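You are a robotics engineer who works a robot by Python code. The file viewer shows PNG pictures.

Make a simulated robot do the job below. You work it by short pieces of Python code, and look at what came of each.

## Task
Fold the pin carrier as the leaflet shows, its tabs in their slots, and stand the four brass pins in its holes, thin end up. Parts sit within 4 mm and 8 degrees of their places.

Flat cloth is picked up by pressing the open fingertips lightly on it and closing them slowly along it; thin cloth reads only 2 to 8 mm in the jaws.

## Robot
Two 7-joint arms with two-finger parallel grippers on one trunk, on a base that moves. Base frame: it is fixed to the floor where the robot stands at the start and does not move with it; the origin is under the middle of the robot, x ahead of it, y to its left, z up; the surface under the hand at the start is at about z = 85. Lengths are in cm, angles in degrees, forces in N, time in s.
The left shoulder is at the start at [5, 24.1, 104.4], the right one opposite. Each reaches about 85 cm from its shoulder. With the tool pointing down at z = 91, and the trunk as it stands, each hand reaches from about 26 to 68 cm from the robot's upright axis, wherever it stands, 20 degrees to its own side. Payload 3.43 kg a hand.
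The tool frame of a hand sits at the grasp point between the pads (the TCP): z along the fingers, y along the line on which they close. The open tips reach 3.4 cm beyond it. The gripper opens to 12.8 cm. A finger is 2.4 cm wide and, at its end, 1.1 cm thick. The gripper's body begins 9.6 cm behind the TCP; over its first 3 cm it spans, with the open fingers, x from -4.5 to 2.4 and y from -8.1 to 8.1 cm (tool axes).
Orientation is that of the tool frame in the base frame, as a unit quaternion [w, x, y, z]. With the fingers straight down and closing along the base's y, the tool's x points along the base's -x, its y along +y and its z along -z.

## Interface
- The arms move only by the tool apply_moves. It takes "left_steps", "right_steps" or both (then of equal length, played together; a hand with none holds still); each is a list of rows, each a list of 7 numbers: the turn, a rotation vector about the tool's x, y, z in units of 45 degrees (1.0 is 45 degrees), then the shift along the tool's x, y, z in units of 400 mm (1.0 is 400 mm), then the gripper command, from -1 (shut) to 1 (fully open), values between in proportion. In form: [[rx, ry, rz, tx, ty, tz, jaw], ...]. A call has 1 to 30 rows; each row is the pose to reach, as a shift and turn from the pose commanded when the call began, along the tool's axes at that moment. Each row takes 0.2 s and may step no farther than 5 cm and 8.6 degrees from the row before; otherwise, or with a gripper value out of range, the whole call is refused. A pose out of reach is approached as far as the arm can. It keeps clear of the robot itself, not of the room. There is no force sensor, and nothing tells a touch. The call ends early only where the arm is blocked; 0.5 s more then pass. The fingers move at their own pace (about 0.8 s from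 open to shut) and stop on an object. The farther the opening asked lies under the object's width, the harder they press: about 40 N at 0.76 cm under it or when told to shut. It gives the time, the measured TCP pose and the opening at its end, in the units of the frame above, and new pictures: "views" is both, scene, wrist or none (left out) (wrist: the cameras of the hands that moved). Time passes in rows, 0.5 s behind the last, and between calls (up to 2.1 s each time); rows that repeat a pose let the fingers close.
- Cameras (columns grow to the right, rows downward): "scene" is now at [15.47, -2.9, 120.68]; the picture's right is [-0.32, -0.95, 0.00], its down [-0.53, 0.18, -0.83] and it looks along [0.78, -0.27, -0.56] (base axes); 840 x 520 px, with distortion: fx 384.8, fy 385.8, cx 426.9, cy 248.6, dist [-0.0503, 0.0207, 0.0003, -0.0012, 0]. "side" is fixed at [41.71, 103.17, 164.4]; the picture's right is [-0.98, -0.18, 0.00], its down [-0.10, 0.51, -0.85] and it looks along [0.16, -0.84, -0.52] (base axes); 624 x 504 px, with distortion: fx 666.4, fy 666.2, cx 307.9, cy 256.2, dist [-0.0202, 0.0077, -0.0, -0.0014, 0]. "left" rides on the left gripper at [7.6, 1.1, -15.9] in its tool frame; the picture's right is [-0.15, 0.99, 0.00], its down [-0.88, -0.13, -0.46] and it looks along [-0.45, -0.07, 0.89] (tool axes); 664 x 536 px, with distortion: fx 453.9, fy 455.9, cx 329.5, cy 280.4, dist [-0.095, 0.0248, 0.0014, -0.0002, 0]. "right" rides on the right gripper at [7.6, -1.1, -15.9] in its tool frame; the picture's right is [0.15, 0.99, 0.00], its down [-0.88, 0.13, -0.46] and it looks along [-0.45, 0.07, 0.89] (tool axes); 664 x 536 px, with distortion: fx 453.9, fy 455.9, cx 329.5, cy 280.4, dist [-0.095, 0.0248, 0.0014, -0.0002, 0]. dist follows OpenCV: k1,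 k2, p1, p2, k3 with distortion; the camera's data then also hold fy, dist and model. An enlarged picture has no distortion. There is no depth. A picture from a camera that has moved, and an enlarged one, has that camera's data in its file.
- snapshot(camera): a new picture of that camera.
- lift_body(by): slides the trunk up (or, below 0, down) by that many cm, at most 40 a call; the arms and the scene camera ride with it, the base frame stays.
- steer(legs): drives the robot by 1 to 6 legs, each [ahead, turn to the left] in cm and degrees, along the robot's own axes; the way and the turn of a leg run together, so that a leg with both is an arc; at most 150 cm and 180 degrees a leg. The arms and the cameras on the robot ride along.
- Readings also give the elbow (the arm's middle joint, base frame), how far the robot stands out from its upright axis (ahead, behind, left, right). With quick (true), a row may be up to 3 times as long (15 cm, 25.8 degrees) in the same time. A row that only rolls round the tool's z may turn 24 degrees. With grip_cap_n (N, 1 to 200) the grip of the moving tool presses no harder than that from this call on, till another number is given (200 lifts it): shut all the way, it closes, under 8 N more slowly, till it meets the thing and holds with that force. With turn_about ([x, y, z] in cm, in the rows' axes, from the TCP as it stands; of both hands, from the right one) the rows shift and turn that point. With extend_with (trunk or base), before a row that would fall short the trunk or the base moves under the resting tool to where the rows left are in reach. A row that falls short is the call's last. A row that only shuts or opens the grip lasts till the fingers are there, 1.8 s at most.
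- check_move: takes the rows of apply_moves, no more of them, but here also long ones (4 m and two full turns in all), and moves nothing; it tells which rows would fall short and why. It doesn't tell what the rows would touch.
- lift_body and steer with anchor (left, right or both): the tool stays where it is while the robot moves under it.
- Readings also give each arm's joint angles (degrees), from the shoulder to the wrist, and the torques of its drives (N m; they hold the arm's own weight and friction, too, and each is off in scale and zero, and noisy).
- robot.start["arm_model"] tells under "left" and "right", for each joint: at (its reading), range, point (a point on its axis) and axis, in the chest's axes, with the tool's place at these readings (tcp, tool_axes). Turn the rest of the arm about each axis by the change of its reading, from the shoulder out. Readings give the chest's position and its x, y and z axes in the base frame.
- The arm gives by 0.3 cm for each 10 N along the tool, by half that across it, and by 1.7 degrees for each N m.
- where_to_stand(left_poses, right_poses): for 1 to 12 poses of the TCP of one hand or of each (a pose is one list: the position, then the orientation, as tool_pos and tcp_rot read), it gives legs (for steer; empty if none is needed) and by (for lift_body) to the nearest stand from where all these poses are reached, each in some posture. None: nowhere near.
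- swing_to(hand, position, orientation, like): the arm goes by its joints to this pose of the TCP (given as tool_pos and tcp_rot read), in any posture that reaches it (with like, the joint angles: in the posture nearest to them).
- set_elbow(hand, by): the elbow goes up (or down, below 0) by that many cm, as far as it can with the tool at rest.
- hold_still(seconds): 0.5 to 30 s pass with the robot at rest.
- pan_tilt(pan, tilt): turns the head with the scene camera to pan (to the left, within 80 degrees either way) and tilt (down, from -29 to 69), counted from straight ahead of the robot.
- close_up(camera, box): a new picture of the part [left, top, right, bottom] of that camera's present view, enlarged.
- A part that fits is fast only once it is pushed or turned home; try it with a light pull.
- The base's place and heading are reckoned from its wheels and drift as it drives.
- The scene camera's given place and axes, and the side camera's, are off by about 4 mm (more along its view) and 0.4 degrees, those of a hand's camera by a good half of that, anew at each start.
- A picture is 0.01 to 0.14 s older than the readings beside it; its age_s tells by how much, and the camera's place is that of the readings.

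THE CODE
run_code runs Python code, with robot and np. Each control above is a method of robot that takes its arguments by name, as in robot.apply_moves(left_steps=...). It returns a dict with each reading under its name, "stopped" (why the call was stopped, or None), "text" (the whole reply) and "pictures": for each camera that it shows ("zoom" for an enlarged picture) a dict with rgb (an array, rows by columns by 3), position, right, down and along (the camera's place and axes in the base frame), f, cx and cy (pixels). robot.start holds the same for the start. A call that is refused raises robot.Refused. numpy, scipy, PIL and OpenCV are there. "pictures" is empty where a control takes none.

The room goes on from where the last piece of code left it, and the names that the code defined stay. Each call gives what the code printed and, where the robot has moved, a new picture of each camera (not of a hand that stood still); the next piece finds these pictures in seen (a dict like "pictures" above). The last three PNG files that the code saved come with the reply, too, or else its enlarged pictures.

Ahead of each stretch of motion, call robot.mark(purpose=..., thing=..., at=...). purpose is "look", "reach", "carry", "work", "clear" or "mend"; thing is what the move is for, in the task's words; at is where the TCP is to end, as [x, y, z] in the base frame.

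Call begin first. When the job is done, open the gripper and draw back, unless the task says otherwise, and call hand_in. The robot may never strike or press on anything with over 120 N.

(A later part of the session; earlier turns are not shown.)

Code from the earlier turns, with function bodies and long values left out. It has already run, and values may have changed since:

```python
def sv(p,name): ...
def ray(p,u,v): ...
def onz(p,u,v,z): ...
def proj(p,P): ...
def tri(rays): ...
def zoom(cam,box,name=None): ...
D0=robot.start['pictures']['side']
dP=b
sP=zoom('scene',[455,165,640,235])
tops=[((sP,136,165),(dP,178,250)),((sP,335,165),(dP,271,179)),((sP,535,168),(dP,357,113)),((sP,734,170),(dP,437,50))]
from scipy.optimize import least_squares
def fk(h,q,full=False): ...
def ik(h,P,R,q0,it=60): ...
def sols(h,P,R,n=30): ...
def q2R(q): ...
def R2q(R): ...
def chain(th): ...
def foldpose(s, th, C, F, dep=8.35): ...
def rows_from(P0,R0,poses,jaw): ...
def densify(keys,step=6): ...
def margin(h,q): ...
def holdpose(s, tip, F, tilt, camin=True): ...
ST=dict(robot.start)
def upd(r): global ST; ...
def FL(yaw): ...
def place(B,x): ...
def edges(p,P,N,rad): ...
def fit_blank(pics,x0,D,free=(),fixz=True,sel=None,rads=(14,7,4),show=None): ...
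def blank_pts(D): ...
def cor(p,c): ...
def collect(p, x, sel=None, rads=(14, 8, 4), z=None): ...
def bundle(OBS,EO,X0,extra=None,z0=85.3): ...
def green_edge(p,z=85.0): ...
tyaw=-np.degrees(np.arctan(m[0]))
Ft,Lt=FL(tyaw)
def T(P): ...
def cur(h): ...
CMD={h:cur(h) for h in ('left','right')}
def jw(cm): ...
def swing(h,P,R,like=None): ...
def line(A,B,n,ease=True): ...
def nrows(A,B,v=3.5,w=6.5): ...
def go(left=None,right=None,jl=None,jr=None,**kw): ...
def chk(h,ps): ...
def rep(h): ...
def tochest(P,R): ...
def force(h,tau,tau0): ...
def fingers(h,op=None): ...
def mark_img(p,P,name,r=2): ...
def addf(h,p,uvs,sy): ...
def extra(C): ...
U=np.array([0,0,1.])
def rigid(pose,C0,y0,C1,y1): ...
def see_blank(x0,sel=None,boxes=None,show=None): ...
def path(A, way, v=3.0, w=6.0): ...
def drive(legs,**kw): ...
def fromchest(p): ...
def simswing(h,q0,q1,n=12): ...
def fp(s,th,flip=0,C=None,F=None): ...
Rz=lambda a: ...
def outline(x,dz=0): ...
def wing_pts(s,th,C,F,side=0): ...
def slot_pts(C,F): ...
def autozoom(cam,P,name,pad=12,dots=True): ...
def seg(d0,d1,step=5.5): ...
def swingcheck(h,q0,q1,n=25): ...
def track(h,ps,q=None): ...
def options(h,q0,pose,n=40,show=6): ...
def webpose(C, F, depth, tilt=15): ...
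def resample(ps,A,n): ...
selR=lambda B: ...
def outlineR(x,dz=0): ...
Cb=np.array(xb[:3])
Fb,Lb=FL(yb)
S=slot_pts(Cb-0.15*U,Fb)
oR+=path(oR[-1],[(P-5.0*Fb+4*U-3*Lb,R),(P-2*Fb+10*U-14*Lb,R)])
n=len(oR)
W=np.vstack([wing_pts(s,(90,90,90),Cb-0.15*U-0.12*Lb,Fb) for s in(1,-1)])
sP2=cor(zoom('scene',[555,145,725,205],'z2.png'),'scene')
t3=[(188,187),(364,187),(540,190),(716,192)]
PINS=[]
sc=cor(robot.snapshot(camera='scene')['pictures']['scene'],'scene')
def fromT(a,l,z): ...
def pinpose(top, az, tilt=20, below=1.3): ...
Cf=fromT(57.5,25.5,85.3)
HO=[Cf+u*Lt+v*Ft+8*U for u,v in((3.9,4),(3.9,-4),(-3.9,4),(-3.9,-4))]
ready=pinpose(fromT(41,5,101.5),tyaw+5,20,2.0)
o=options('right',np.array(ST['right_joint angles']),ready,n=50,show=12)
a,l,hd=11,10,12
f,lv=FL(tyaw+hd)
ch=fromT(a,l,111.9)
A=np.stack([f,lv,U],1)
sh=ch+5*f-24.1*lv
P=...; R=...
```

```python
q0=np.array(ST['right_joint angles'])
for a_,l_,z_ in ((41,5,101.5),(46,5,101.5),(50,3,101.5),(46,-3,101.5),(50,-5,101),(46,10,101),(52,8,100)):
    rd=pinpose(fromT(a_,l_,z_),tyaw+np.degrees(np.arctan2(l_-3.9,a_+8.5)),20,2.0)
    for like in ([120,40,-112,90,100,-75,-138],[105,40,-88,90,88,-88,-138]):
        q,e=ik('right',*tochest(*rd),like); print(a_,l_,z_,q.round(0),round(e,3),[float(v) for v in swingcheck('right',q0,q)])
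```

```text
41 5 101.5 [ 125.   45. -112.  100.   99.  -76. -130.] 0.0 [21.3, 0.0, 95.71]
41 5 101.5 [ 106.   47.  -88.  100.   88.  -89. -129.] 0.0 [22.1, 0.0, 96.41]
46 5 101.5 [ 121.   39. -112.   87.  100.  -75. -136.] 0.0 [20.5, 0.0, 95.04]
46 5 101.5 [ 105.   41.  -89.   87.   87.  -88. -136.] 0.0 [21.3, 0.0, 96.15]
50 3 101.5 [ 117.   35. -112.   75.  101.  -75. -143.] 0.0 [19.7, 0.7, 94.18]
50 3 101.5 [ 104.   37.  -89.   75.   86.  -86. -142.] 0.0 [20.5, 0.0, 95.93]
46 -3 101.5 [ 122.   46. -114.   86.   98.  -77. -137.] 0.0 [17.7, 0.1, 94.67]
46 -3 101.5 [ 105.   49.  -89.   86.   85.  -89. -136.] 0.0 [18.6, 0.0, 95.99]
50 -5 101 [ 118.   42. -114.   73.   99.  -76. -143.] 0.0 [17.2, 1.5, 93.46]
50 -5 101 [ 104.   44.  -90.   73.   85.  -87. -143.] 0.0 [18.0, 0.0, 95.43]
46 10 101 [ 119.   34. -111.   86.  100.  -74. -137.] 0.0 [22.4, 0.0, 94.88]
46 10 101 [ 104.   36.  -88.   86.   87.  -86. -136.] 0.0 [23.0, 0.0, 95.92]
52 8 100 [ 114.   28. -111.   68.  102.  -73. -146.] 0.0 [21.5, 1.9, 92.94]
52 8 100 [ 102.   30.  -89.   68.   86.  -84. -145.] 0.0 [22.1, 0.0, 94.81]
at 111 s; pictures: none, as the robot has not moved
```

```python
rd=pinpose(fromT(48,-4,101.5),tyaw-8,20,2.0)
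q,e=ik('right',*tochest(*rd),[115,45,-103,80,93,-81,-140]); print(q.round(0),swingcheck('right',q0,q))
robot.mark(purpose='reach',thing='brass pin',at=[float(v) for v in rd[0]])
r=swing('right',*rd,like=q); rep('right'); rep('left')
P,R=CMD['left']
robot.mark(purpose='carry',thing='pin carrier',at=[float(v) for v in P+10.5*Ft-1.5*Lt])
r=go(left=line((P,R),(P+1.5*U-1.5*Lt,R),4)); rep('left')
W=np.vstack([wing_pts(s,(90,90,90),Cb+0.7*U-1.62*Lb,Fb) for s in(1,-1)]); p1=autozoom('scene',W,'z0.png')
```

```text
[ 114.   46. -104.   79.   93.  -81. -139.] (np.float64(17.6), np.float64(0.0), np.float64(94.98))
right T [ 46.95  -3.87 102.77] err [ 0.11 -0.03  0.08] rot [0.2 0.1 0.3] open 5.01 
   q [108.5, 46.6, -96.5, 79.8, 88.2, -83.8, -138.9] tau [13.75, -2.56, 6.89, -1.28, -0.34, 0.31, 0.05] chest z 112.84
left T [47.1  31.57 91.2 ] err [-0.07  0.    0.62] rot [ 0.4  0.2 -0. ] open 5.37 
   q [89.0, 9.0, -84.7, 47.6, 97.6, -83.6, 128.1] tau [10.32, -0.76, 3.31, 0.38, -0.16, 0.01, 0.08] chest z 112.84
left T [47.14 30.12 92.24] err [-0.04  0.05  0.16] rot [ 0.1 -0.1 -0.1] open 5.38 
   q [90.0, 6.4, -84.2, 45.4, 97.5, -84.7, 128.8] tau [13.94, -0.27, 5.71, 0.72, 0.12, 0.13, 0.05] chest z 112.81
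at 116 s; pictures: scene, right, left, side, z0.png
```

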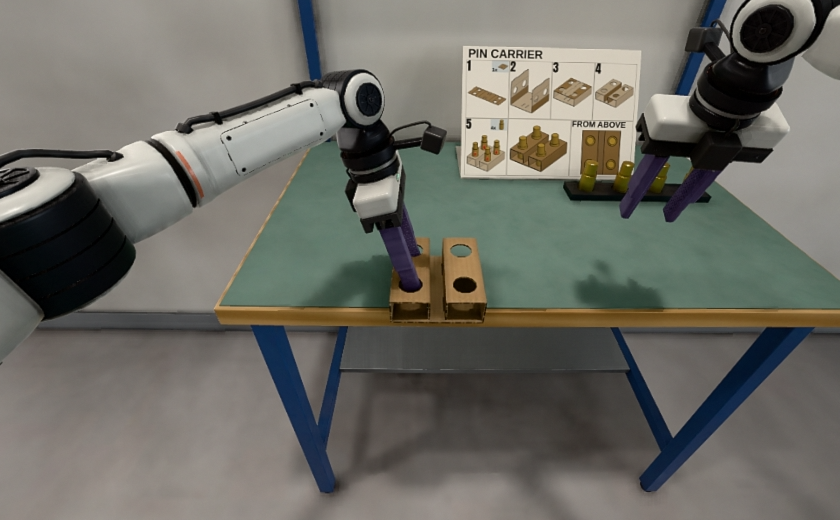

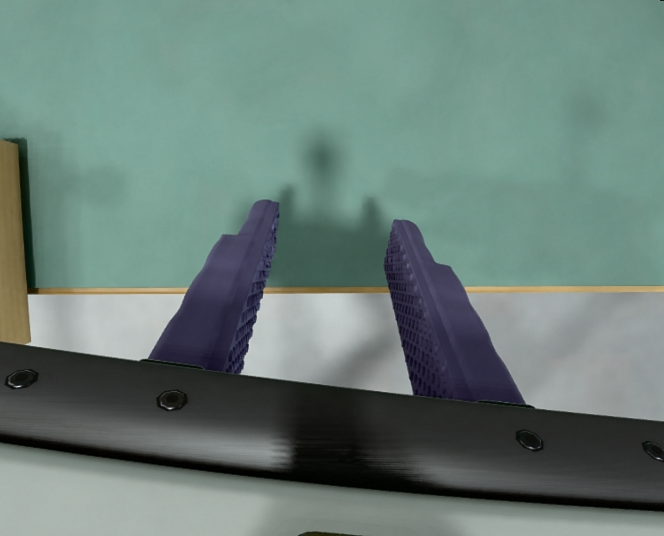

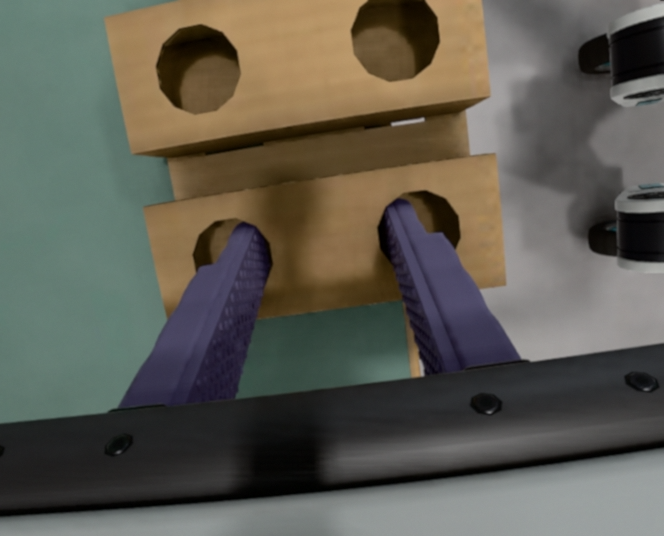

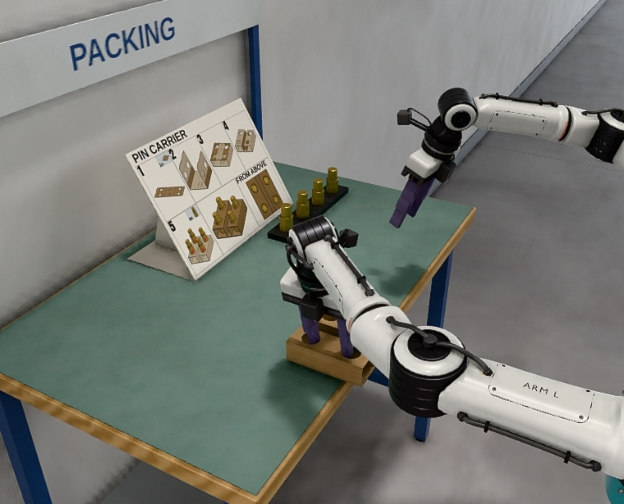

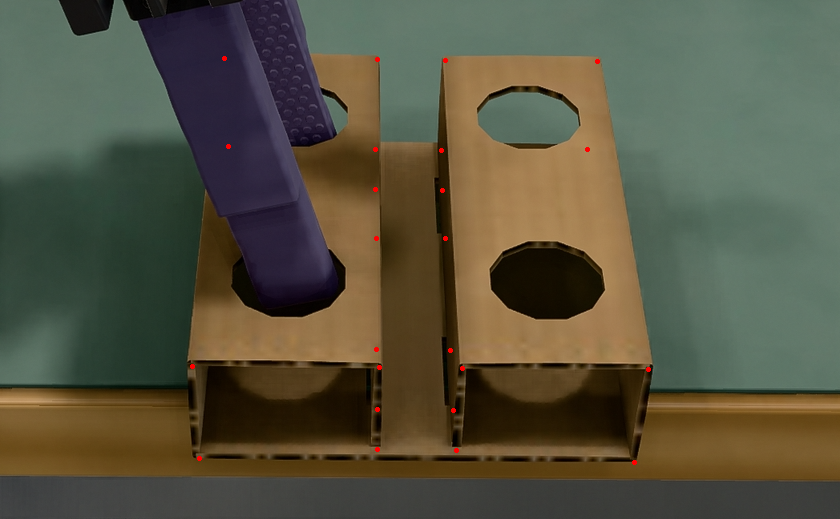

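```python
err0={h:(cur(h)[0]-CMD[h][0]) for h in CMD}
r=drive([[10.5,0]]); print(ST['robot x, y, heading'])
def resync(h,e=None):
    P,R=cur(h); CMD[h]=(P-(np.zeros(3) if e is None else e),R)
resync('left',0.12*U); resync('right')
P,R=CMD['left']; print(T(P))
Pd=P.copy(); Pd[2]=91.05
r=go(left=line((P,R),(Pd,R),3)); rep('left')
robot.mark(purpose='clear',thing='pin carrier',at=[float(v) for v in Pd+14*U+22*Lt-14*Ft])
r=go(left=[(Pd,R)],jl=jw(6.9)); rep('left')
up=line((Pd,R),(Pd-3.5*R[:,2],R),3,False)
Rp=holdpose(1,Pd,Ft,0)[1]
up+=path(up[-1],[(Pd+8*U+6*Lt-3*Ft,R),(Pd+14*U+26*Lt-16*Ft,Rp)]); print(len(up),chk('left',up))
r=go(left=up); rep('left')
```

```text
[6.62, 27.17, -19.0]
[57.84 30.07 91.98]
left T [57.87 30.23 91.2 ] err [0.03 0.16 0.15] rot [ 0. -0. -0.] open 5.38 
   q [89.0, 6.7, -84.3, 45.9, 97.0, -83.8, 128.8] tau [13.5, -0.03, 5.77, 0.49, 0.14, 0.08, 0.03] chest z 112.69
left T [57.88 30.26 91.19] err [0.04 0.18 0.14] rot [0. 0. 0.] open 6.85 
   q [89.0, 6.7, -84.3, 45.9, 97.0, -83.8, 128.8] tau [13.32, -0.62, 5.61, 0.61, 0.14, 0.16, 0.01] chest z 112.69
15 every row is in reach
left T [ 41.74  56.09 105.17] err [-0.1   0.01  0.12] rot [ 0.1 -0.1  0.2] open 6.85 
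   q [107.5, 53.7, -84.0, 98.9, 103.7, -108.0, 137.8] tau [9.47, -2.25, 6.51, -1.12, -0.03, -0.06, 0.11] chest z 112.86
at 124 s; pictures: scene, right, left, side
```

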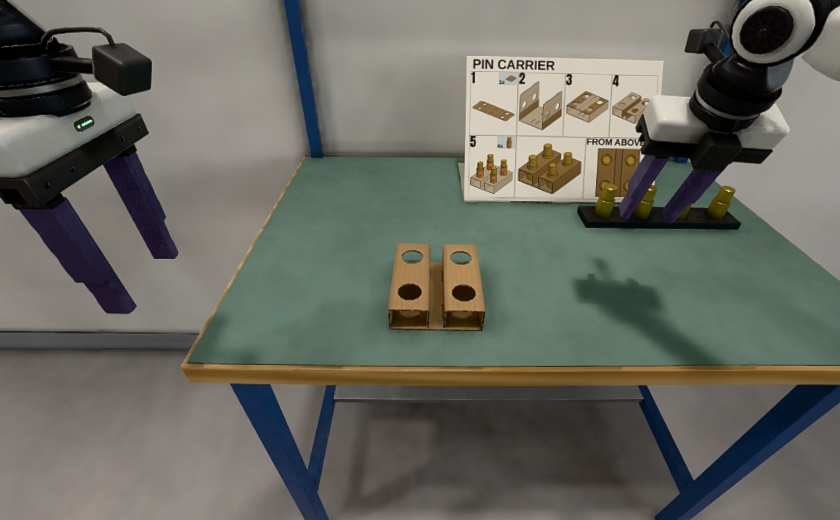

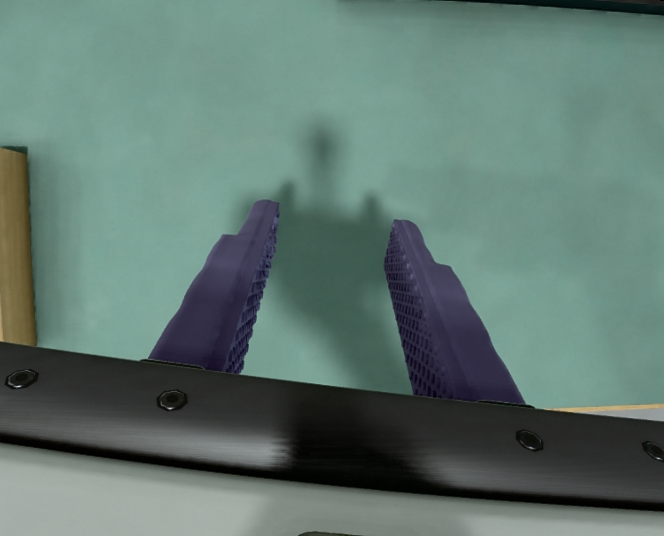

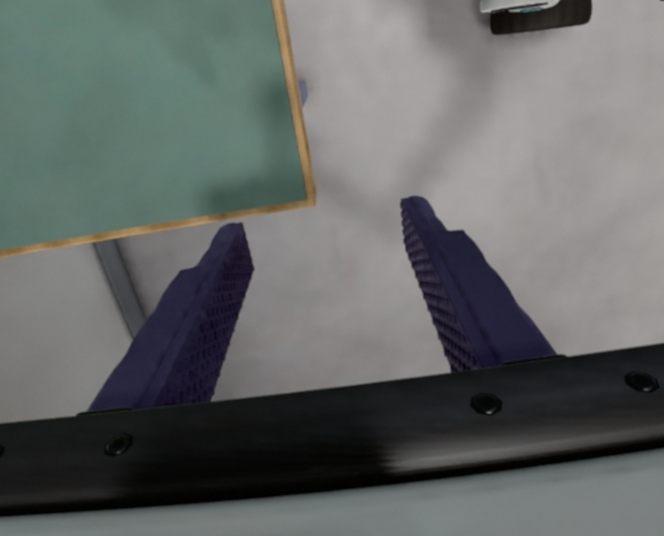

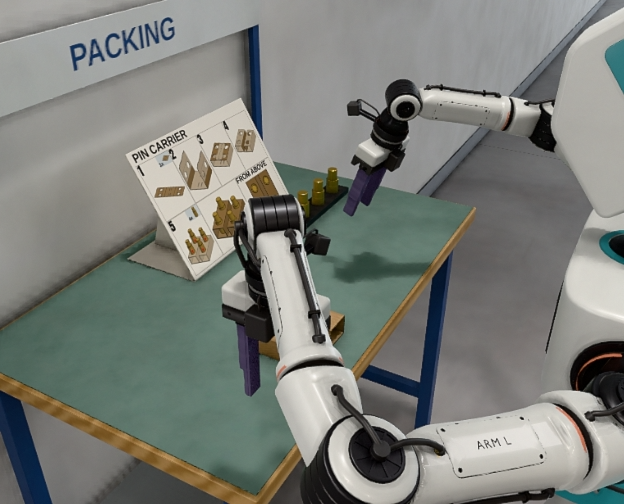

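```python
xr,yr,hr=ST['robot x, y, heading']; d=fromT(11,10,0)-np.array([xr,yr,0]); az=np.degrees(np.arctan2(d[1],d[0]))
legs=[[0,float(az-hr)],[float(np.linalg.norm(d)),0],[0,float(tyaw+12-az)]]; print(legs)
robot.mark(purpose='reach',thing='brass pin',at=[float(v) for v in PINS[0]+U])
r=drive(legs); r=upd(robot.pan_tilt(pan=-14,tilt=40)); print(ST['robot x, y, heading'],ST['stands out'])
resync('left'); resync('right'); rep('right')
```

```text
[[0, -52.79593183192172], [22.402268606453752, 0], [0, 64.77508896897234]]
[13.81, 5.3, -7.5] [63.9, 28.0, 54.5, 51.7]
right T [ 76.73  -9.58 102.74] err [0. 0. 0.] rot [0. 0. 0.] open 5.01 
   q [108.3, 46.6, -96.3, 79.9, 88.1, -83.8, -138.8] tau [13.62, -2.14, 6.82, -1.18, -0.36, 0.32, 0.0] chest z 112.85
at 132 s; pictures: scene, right, left, side
```

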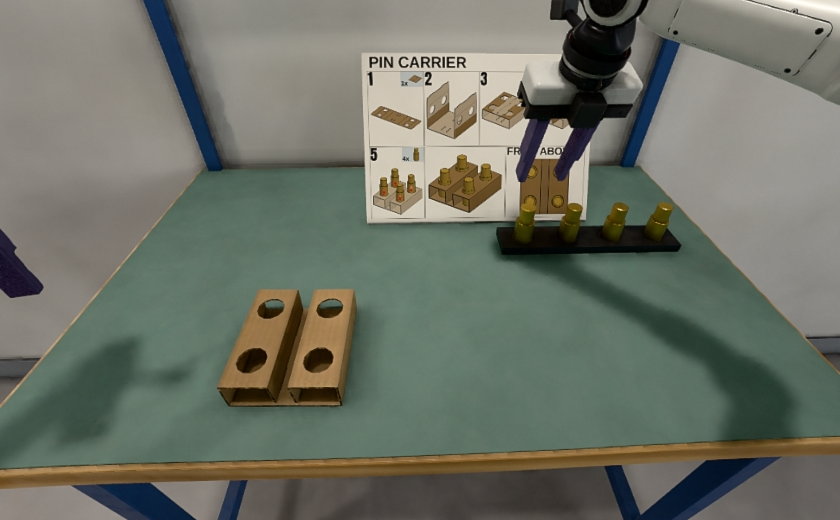

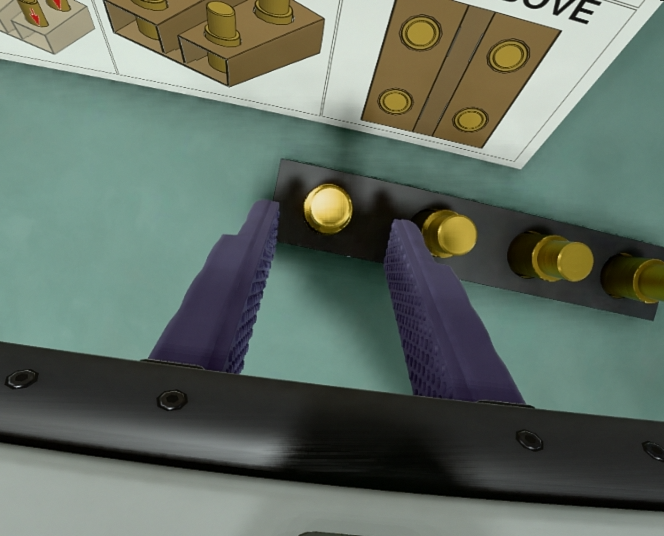

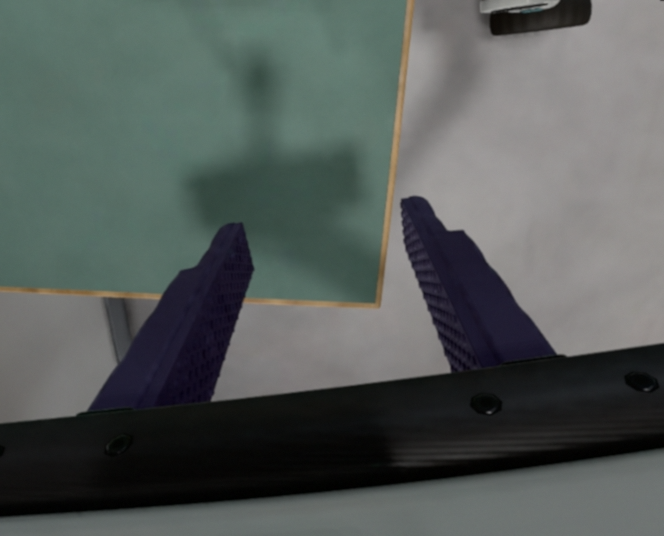

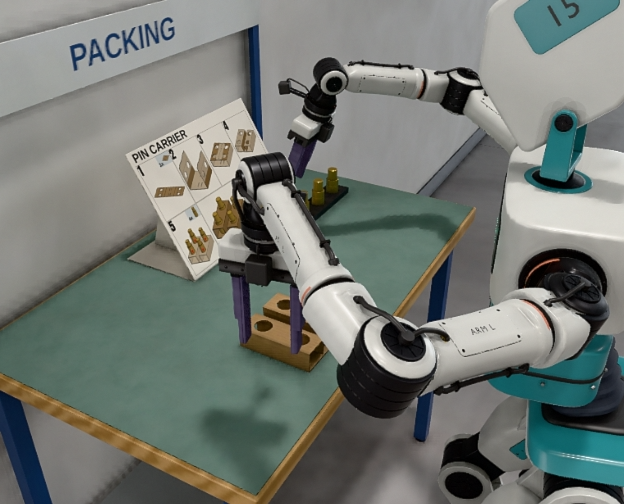

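```python
def top_pts():
    out=[]
    for su in(1,-1):
        for sv_ in(1,-1):
            for a in np.linspace(0,2*np.pi,20,endpoint=False): out.append((su*3.9+1.73*np.cos(a),sv_*4+1.73*np.sin(a),-np.cos(a),-np.sin(a)))
            for u in np.linspace(1.6,6.2,8): out.append((su*u,sv_*7.5,0,sv_))
    return np.array(out)
def fit_top(p,x0,rads=(16,8,4),show=None,sel=None,fixz=True):
    x=np.array(x0,float); B=top_pts(); B=B if sel is None else B[sel(B)]
    for rad in rads:
        P,N=place(B,x); e=edges(p,P,N,rad); I=[k[0] for k in e]; Q=np.array([k[1] for k in e]); n=np.array([k[2] for k in e])
        s=least_squares(lambda v:np.r_[((proj(p,place(B[I],v)[0])-Q)*n).sum(1),(v[2]-x0[2])*(1e3 if fixz else 1)],x,loss='soft_l1'); x=s.x
    print('top',T(x[:3]),round(x[3],2),'n',len(I),'med',np.median(abs(s.fun)).round(2))
    if show: mark_img(p,place(B,x)[0],show,1.5)
    return x
c1=cor(zoom('scene',[210,280,370,415]),'scene')
sc=cor(seen['scene'],'scene'); hs=[onz(sc,*uv,89.3) for uv in((271,308),(330,308),(251,360),(318,360))]
c=np.mean(hs,0); d=hs[0]+hs[1]-hs[2]-hs[3]
xc=fit_top(c1,[*c,np.degrees(np.arctan2(d[1],d[0]))],show='z0.png')
sP3=cor(zoom('scene',[505,192,685,255],'z1.png'),'scene'); hP=cor(zoom('right',[290,150,610,310],'z2.png'),'right')
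```

```text
top [57.59 25.3  89.3 ] -20.24 n 112 med 0.39
at 132 s; pictures: z0.png, z1.png, z2.png
```

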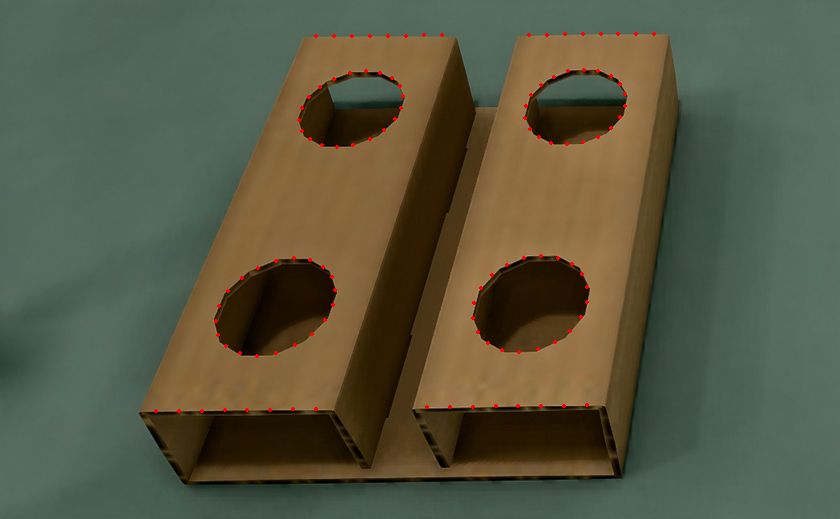

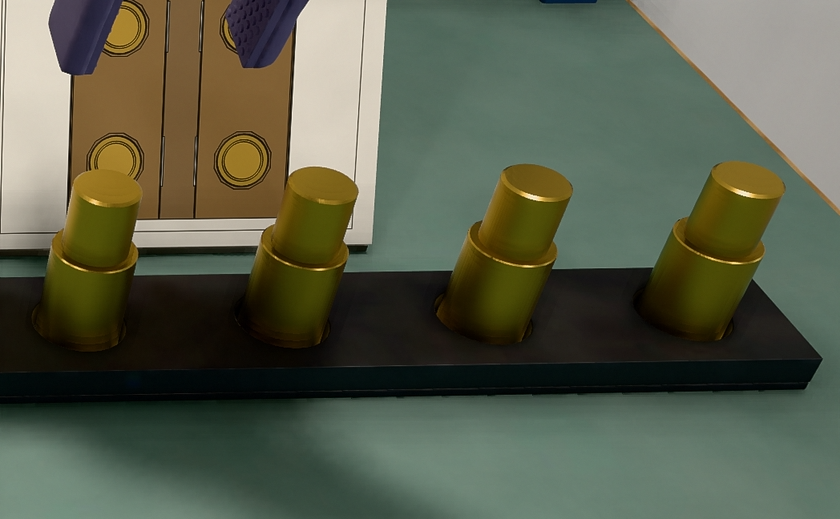

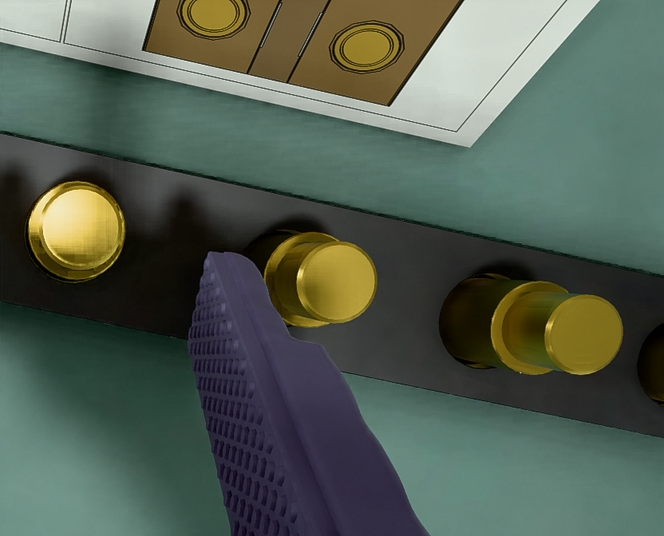

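```python
sv_=[(107.5,187),(322.5,185),(537.5,182),(748.5,179.5)]; hv=[(79.5,227),(337,282),(584,334.5)]
for a,b in zip(sv_,hv):
    P,e=tri([ray(sP3,*a),ray(hP,*b)]); print(T(P),np.round(e,2))
P,e=tri([ray(sP3,512,243),ray(hP,535,327)]); print('shoulder',T(P),e)
ZT=92.75
PINS=[onz(sP3,*a,ZT) for a in sv_]; print(T(np.array(PINS)))
for b in hv: print(T(onz(hP,*b,ZT)))
print('thin dia',83/hP['f']*((PINS[0]-hP['position'])@hP['along']),'thick',99/hP['f']*((PINS[0]-3*U-hP['position'])@hP['along']))
print('rack top',T(tri([ray(sP3,80,318),ray(hP,75,234)])[0]))
```

```text
[79.29 -9.32 92.92] [0.06 0.06]
[ 79.28 -17.3   92.9 ] [0.05 0.05]
[ 79.26 -25.29  92.89] [0.01 0.01]
shoulder [ 79.28 -25.27  90.12] [np.float64(0.00998722401895249), np.float64(0.00998722401898597)]
[[ 79.57  -9.36  92.75]
 [ 79.49 -17.35  92.75]
 [ 79.47 -25.44  92.75]
 [ 79.43 -33.44  92.75]]
[79.28 -9.38 92.75]
[ 79.27 -17.39  92.75]
[ 79.27 -25.37  92.75]
thin dia 2.474457487957982 thick 3.276749085223082
rack top [79.27 -9.38 86.86]
at 132 s; pictures: none, as the robot has not moved
```

```python
ZT=92.9
PINS=[fromT(79.28,l,ZT) for l in (-9.33,-17.32,-25.31,-33.30)]
SH=fromchest(np.array([5,-24.1,0]))
def azto(P): d=P-SH; return np.degrees(np.arctan2(d[1],d[0]))
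def holes_of(x):
    F,L=FL(x[3]); return [np.array([x[0],x[1],ZT])+u*L+v*F for u,v in((3.9,-4),(3.9,4),(-3.9,-4),(-3.9,4))]
def pp(top,az): return pinpose(top,az,20,2.0)
def circle(c,r,n=16): return np.array([c+r*np.array([np.cos(a),np.sin(a),0]) for a in np.arange(n)*2*np.pi/n])
k=0; az=azto(PINS[k]); g=pp(PINS[k],az)
ps=path(CMD['right'],[pp(PINS[k]+3*U,az),g],v=2.5)
H=holes_of(xc)[k]; print(len(ps),chk('right',ps+[pp(PINS[k]+5.5*U,az),pp(H+5*U,azto(H)),pp(H,azto(H))]))
robot.mark(purpose='reach',thing='brass pin',at=[float(v) for v in g[0]])
r=go(right=ps); rep('right')
p=autozoom('right',np.vstack([circle(PINS[k],1.2),circle(PINS[k]-2.8*U,1.55),fingers('right')]),'z0.png',pad=25)
p=autozoom('scene',np.vstack([circle(PINS[k],1.2,8),circle(PINS[k]-2.8*U,1.55,8),fingers('right')]),'z1.png',pad=20)
```

```text
5 every row is in reach
right T [78.24 -9.38 94.29] err [0.12 0.03 0.2 ] rot [ 0.2 -0.2 -0.1] open 5.01 
   q [98.9, 46.5, -97.5, 79.5, 83.2, -74.9, -138.2] tau [14.42, -0.74, 7.08, -0.66, -0.38, 0.26, 0.02] chest z 112.85
at 134 s; pictures: scene, right, side, z0.png, z1.png
```

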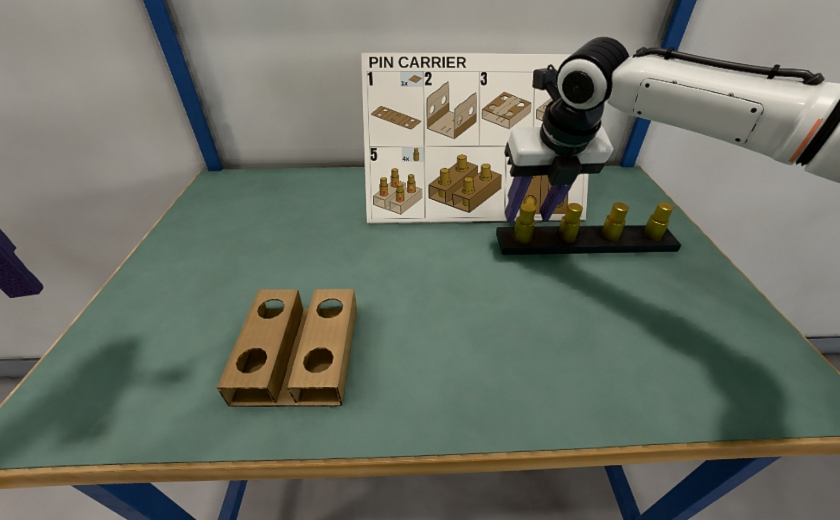

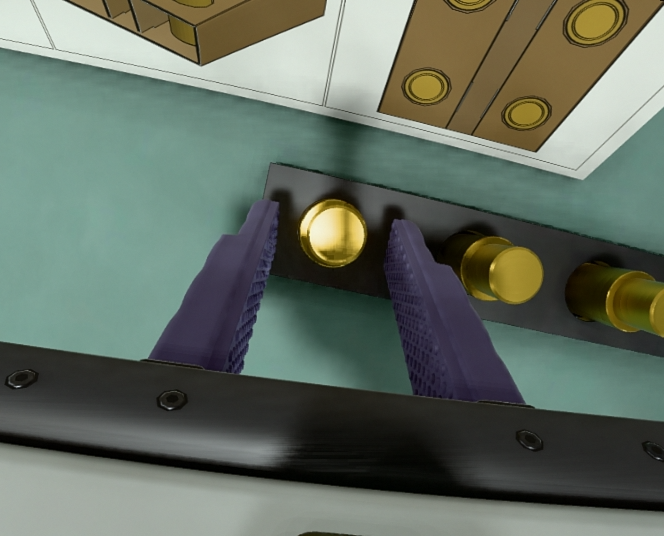

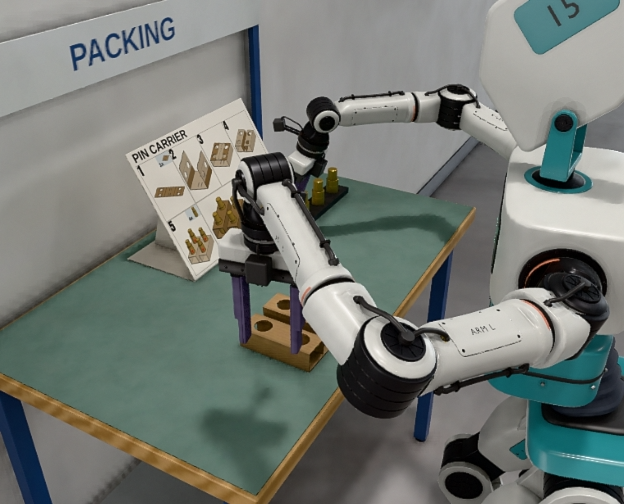

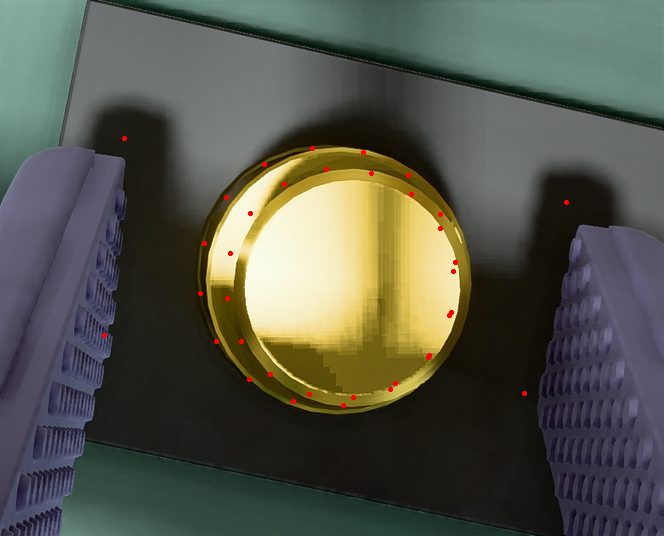

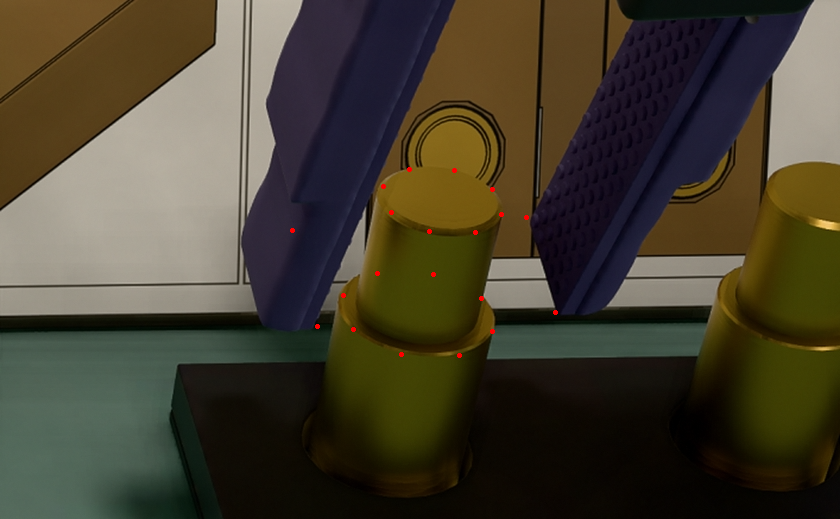

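```python
def carry_path(Pn,H,az0,high=6.3,end=5.3):
    d=H-Pn; L_=np.linalg.norm(d); u=d/L_; az1=azto(H); da=(az1-az0+180)%360-180
    way=[pp(Pn+2.6*U,az0),pp(Pn+(high-0.6)*U+3*u,az0+da*0.08),pp(Pn+high*U+0.5*d,az0+da*0.5),pp(H+high*U-4*u,az0+da*0.92),pp(H+end*U,az1)]
    return path(CMD['right'],way,v=2.9,w=5.5)
r=go(right=[g],jr=-1,grip_cap_n=40); rep('right'); Pg0,Rg0=cur('right')
ps=carry_path(PINS[k],H,az); print(len(ps),chk('right',ps))
robot.mark(purpose='carry',thing='brass pin',at=[float(v) for v in pp(H,azto(H))[0]])
if 2.0<ST['right_opening']<2.6:
    r=go(right=ps); rep('right')
    def pin_now():
        P,R=cur('right'); M=R@Rg0.T; return P+M@(PINS[k]-Pg0), M@U
    tp,ax=pin_now(); print('pin top',T(tp),'axis',T(ax*100),'bottom-hole',T(tp-7.6*ax-H))
    hC=cor(zoom('right',[150,0,664,400]),'right'); xh=fit_top(hC,xc,show='z0.png',rads=(10,5,3))
    hZ=autozoom('right',np.vstack([circle(tp,1.2),circle(tp-2.8*ax,1.55)]),'z1.png',pad=25)
    sZ=autozoom('scene',np.vstack([circle(tp,1.2,8),circle(tp-7.6*ax,1.55,12),circle(H-3.6*U,1.73,12)]),'z2.png',pad=15)
```

```text
right T [78.25 -9.41 94.31] err [ 0.13 -0.    0.22] rot [ 0.2 -0.2  0. ] open 2.42 
   q [98.9, 46.5, -97.5, 79.5, 83.2, -74.9, -138.2] tau [14.0, -1.4, 7.08, -0.48, -0.24, 0.41, 0.0] chest z 112.85
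19 every row is in reach
right T [52.72 28.51 99.33] err [-0.25  0.14 -0.06] rot [ 0.   0.3 -0.1] open 2.43 
   q [105.0, 4.9, -90.3, 92.0, 90.1, -76.6, -132.3] tau [14.04, 0.96, 8.96, -2.38, -0.67, 0.49, -0.03] chest z 112.61
pin top [53.35 29.34 97.93] axis [ -0.75  -0.51 100.  ] bottom-hole [-0.27  0.09 -2.57]
top [57.6 25.1 89.3] -20.16 n 68 med 0.31
at 139 s; pictures: scene, right, side, z0.png, z1.png, z2.png
```

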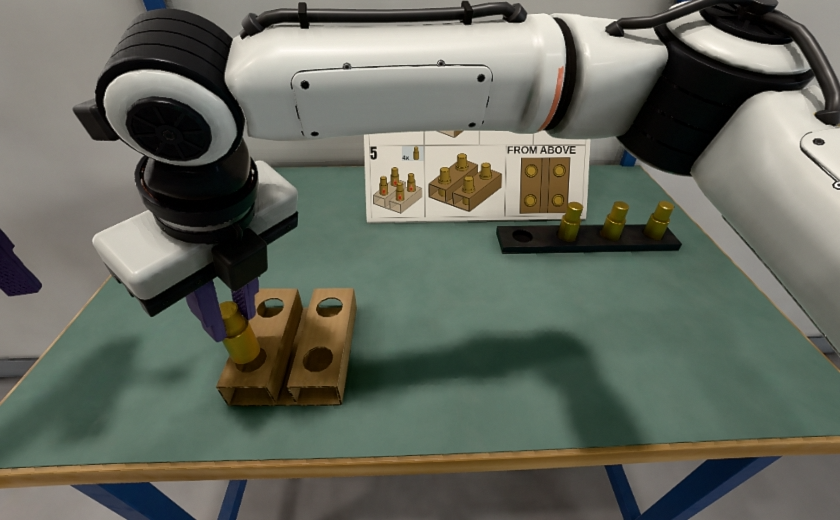

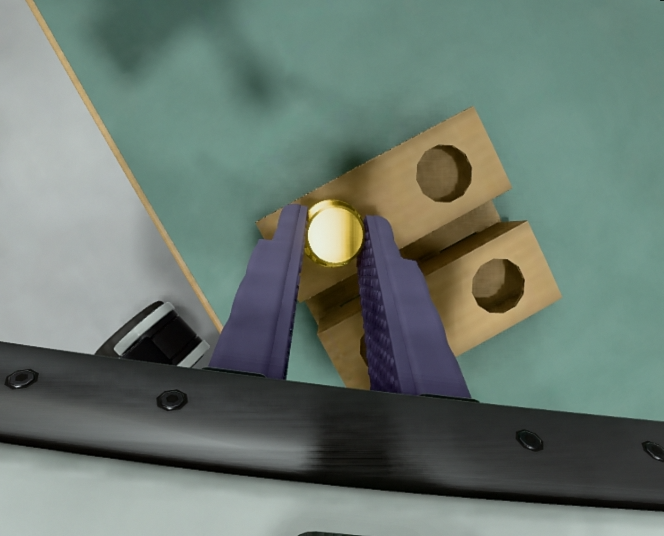

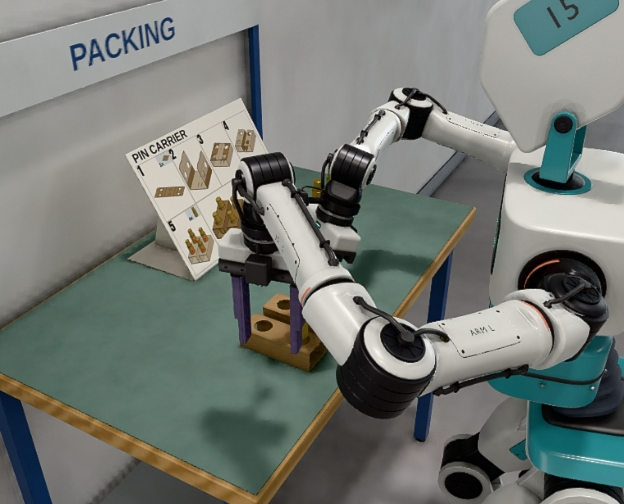

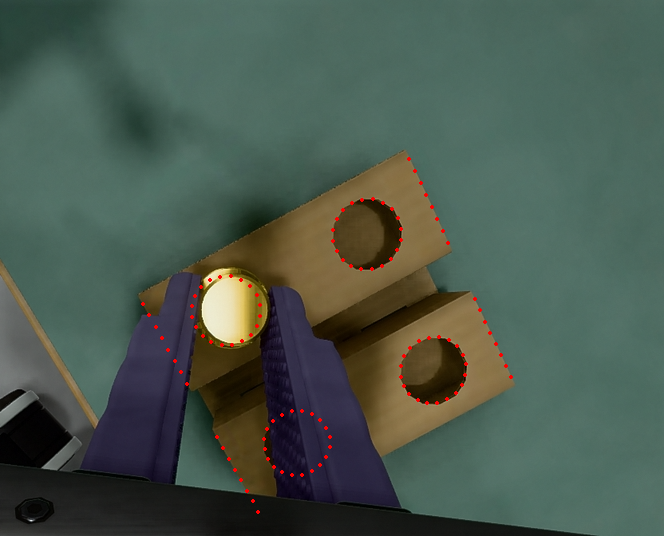

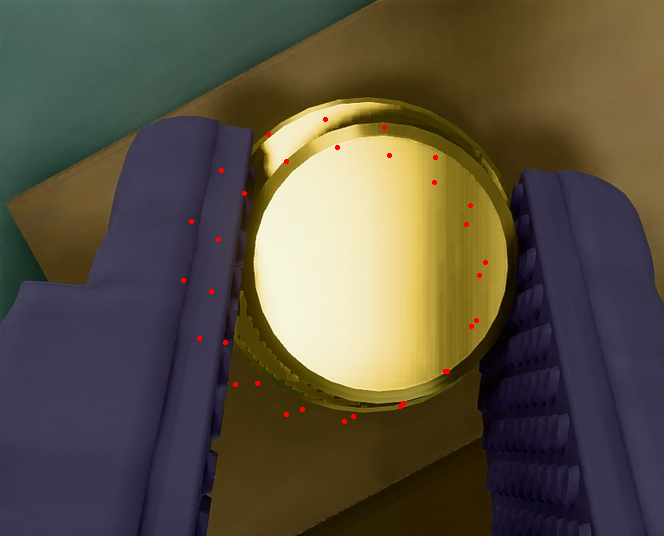

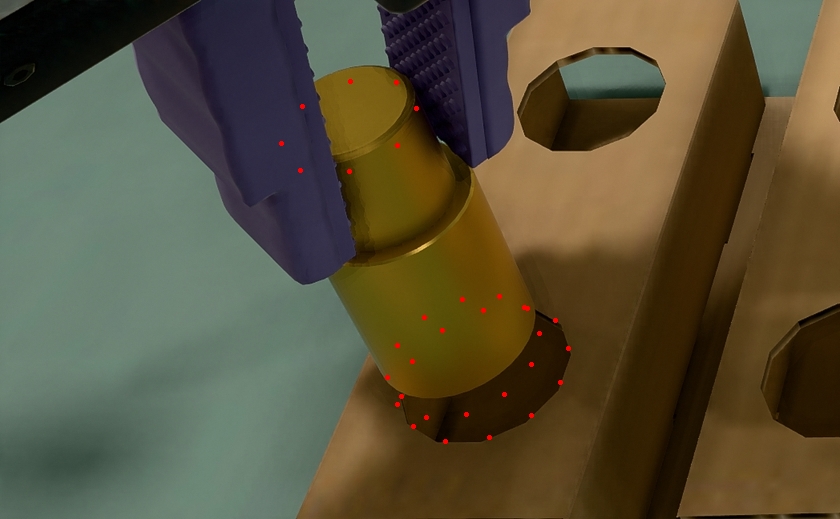

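```python
def pin_offset(uv,hZ,xh,sZ=None,name='z0.png'):
    ztop=cur('right')[0][2]-(Pg0[2]-ZT)
    tp_=onz(hZ,*uv,ztop); Hh=holes_of(xh)[k]; off=(tp_-Hh)*[1,1,0]
    print('top z',round(ztop,2),'pin - hole',T(off))
    if sZ is not None:
        Hs=holes_of(xs_)[k]; t=Hs+off+(ztop-ZT)*U
        mark_img(sZ,np.vstack([circle(t,1.2,12),circle(t-2.8*U,1.55,12),circle(t-7.6*U,1.55,16),circle(Hs-3.6*U,1.73,12)]),name)
    return off,ztop
xs_=fit_top(cor(zoom('scene',[210,280,370,415]),'scene'),xc,rads=(10,5,3))
off,ztop=pin_offset((381,265),hZ,xh,sZ)
```

```text
top [57.58 25.29 89.3 ] -20.21 n 98 med 0.34
top z 97.92 pin - hole [0.03 0.25 0.  ]
at 139 s; pictures: z0.png
```

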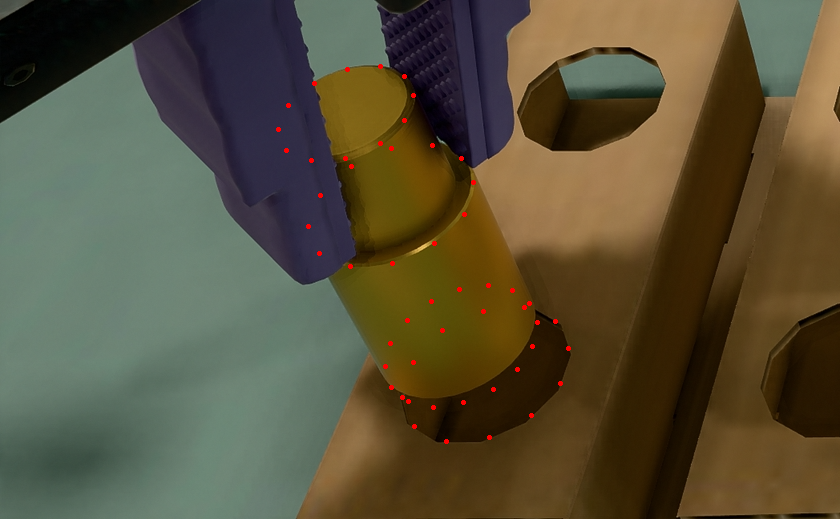

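```python
def insert(off,ztop):
    P,R=CMD['right']; e0=(cur('right')[0]-P)[2]; P1=P-off
    dz=ztop-7.5-89.3
    r=go(right=[(P1-0.3*dz*U,R),(P1-0.7*dz*U,R),(P1-(dz+0.3)*U,R),(P1-(dz+1.0)*U,R)]); rep('right')
    e1=(cur('right')[0]-CMD['right'][0])[2]
    if e1-e0>0.4: print('NOT IN'); return False
    r=go(right=line(CMD['right'],(P1-(ztop-92.5)*U,R),4)); rep('right')
    print('top now',round(cur('right')[0][2]-(Pg0[2]-ZT),2)); return True
ok=insert(off,ztop)
Hs=holes_of(xc)[k]
p=autozoom('scene',np.vstack([circle(Hs,1.2,8),circle(Hs-3.6*U,1.73,12),circle(Hs-7.6*U,1.55,8)]),'z0.png',pad=30,dots=False)
xs2=fit_top(cor(zoom('scene',[210,280,370,415]),'scene'),xc,rads=(10,5,3))
```

```text
right T [52.91 28.19 97.24] err [-0.03  0.08 -0.03] rot [ 0.  -0.  -0.1] open 2.43 
   q [103.8, 5.5, -92.4, 93.5, 88.7, -74.6, -131.2] tau [14.06, 1.89, 8.66, -1.81, -0.72, 0.6, 0.01] chest z 112.6
right T [52.81 28.08 94.01] err [-0.13 -0.03  0.04] rot [-0.2  0.2 -0. ] open 2.43 
   q [100.8, 5.3, -94.8, 94.4, 85.1, -72.2, -129.7] tau [13.22, 0.87, 7.9, -1.19, -0.57, 0.69, 0.05] chest z 112.6
top now 92.6
top [57.58 25.28 89.3 ] -20.2 n 66 med 0.36
at 142 s; pictures: scene, right, side, z0.png
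```

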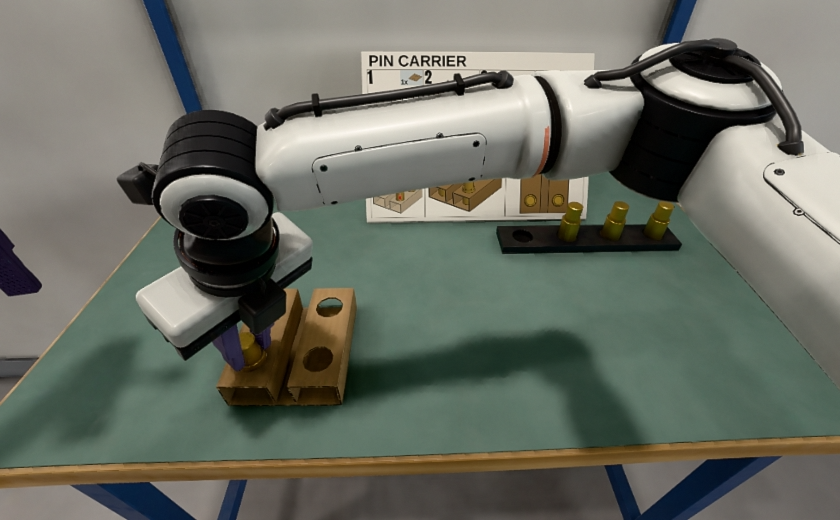

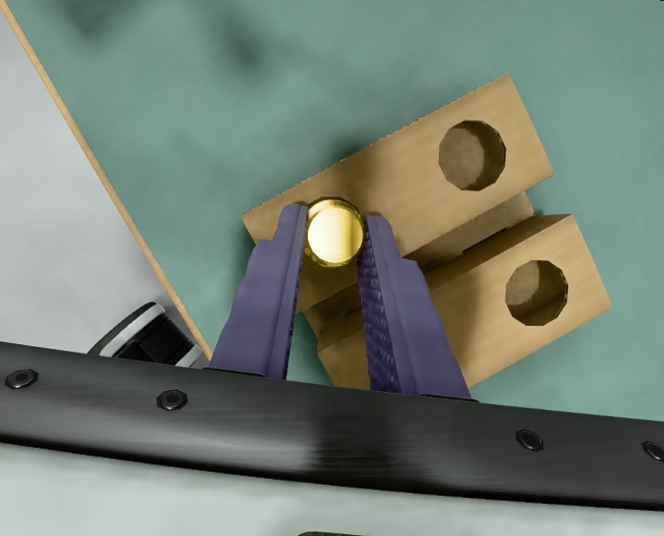

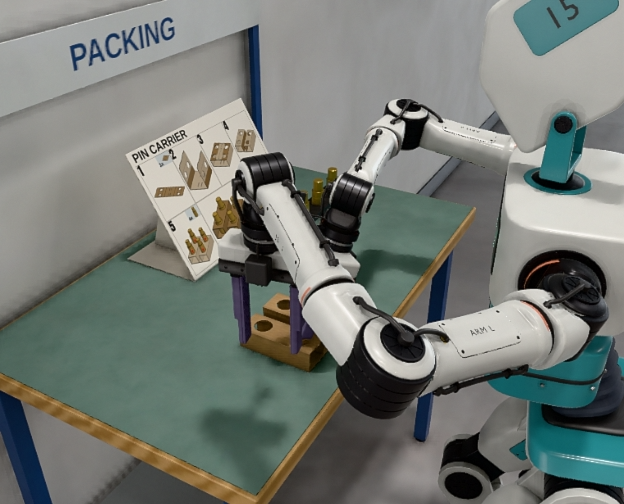

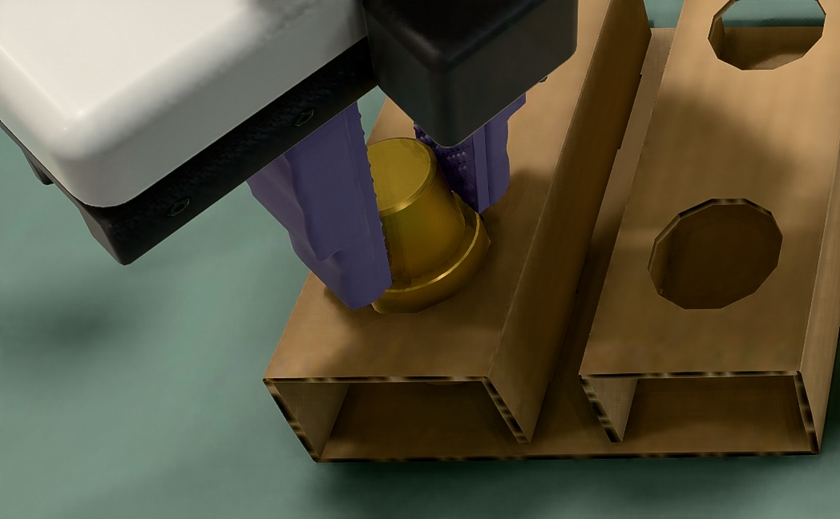

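```python
P,R=CMD['right']; t0=np.array(ST['right_joint torques'])
r=go(right=[(P-0.2*U,R),(P-0.4*U,R)]); rep('right'); print('top now',round(cur('right')[0][2]-(Pg0[2]-ZT),2),force('right',ST['right_joint torques'],t0))
```

```text
right T [52.78 28.15 94.17] err [-0.16  0.03  0.6 ] rot [-0.2  0.4 -0. ] open 2.43 
   q [100.8, 5.5, -94.9, 94.8, 84.7, -72.1, -129.4] tau [10.05, 0.17, 5.56, -0.16, 0.14, 0.44, 0.07] chest z 112.61
top now 92.76 [-1.2  0.1 -6.8]
at 142 s; pictures: scene, side
```

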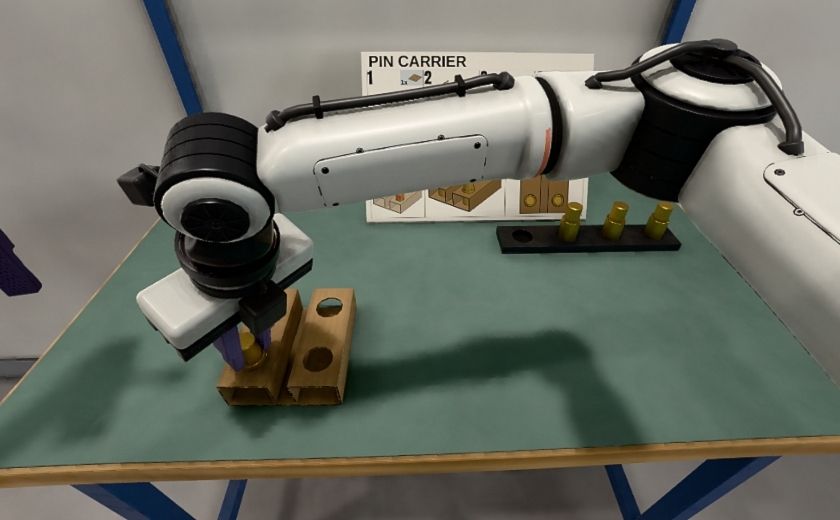

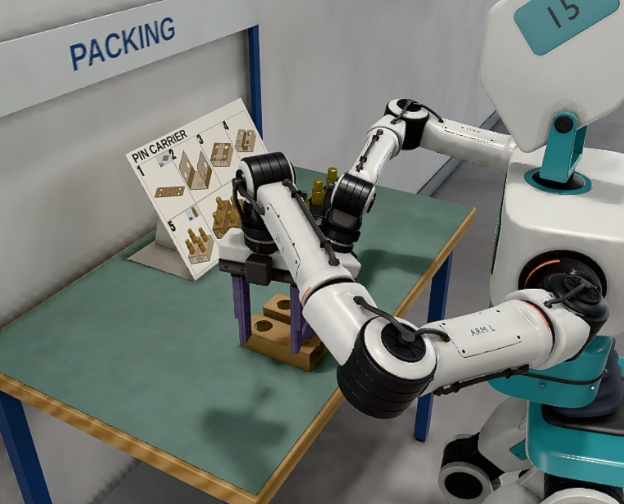

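```python
def release_and_fetch(k,lift=0.0):
    global az,g
    P,R=CMD['right']; P=P+lift*U
    robot.mark(purpose='clear',thing='brass pin',at=[float(v) for v in P+4*U])
    go(right=[(P,R)],jr=jw(4.6))
    az=azto(PINS[k]); g=pp(PINS[k]-0.1*U,az); top=P+3.4*R[:,2]+2*U; a0=np.degrees(np.arctan2(R[1,2],R[0,2]))
    d=PINS[k]-top; d[2]=0; u=d/np.linalg.norm(d); da=(az-a0+180)%360-180
    way=[(P+3.3*U,R),pp(top+5.5*U+3*u,a0+0.08*da),pp(top+6.2*U+0.5*d,a0+0.5*da),pp(PINS[k]+5.3*U-3*u,a0+0.94*da),pp(PINS[k]+3*U,az),g]
    ps=path(CMD['right'],way,v=3.0,w=6); print(len(ps),chk('right',ps))
    robot.mark(purpose='reach',thing='brass pin',at=[float(v) for v in g[0]])
    go(right=ps,jr=np.interp(np.arange(len(ps)),[3,5],[jw(4.6),jw(5.0)])); rep('right')
    autozoom('right',np.vstack([circle(PINS[k],1.2),circle(PINS[k]-2.8*U,1.55),fingers('right')]),'z0.png',pad=25)
    autozoom('scene',np.vstack([circle(PINS[k],1.2,8),circle(PINS[k]-2.8*U,1.55,8),fingers('right')]),'z1.png',pad=20)
    return fit_top(cor(zoom('scene',[210,275,370,415],'z2.png'),'scene'),xc,rads=(10,5,3))
k=1; xc=release_and_fetch(k,0.25)
```

```text
21 every row is in reach
right T [ 77.97 -17.46  94.02] err [-0.15 -0.22  0.03] rot [ 0.2 -0.2 -0.3] open 5.05 
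   q [99.8, 54.6, -99.1, 80.0, 82.6, -74.8, -138.2] tau [13.4, -1.09, 7.1, -0.51, -0.42, 0.3, 0.0] chest z 113.05
top [57.59 25.3  89.3 ] -20.2 n 106 med 0.37
at 148 s; pictures: scene, right, side, z0.png, z1.png, z2.png
```

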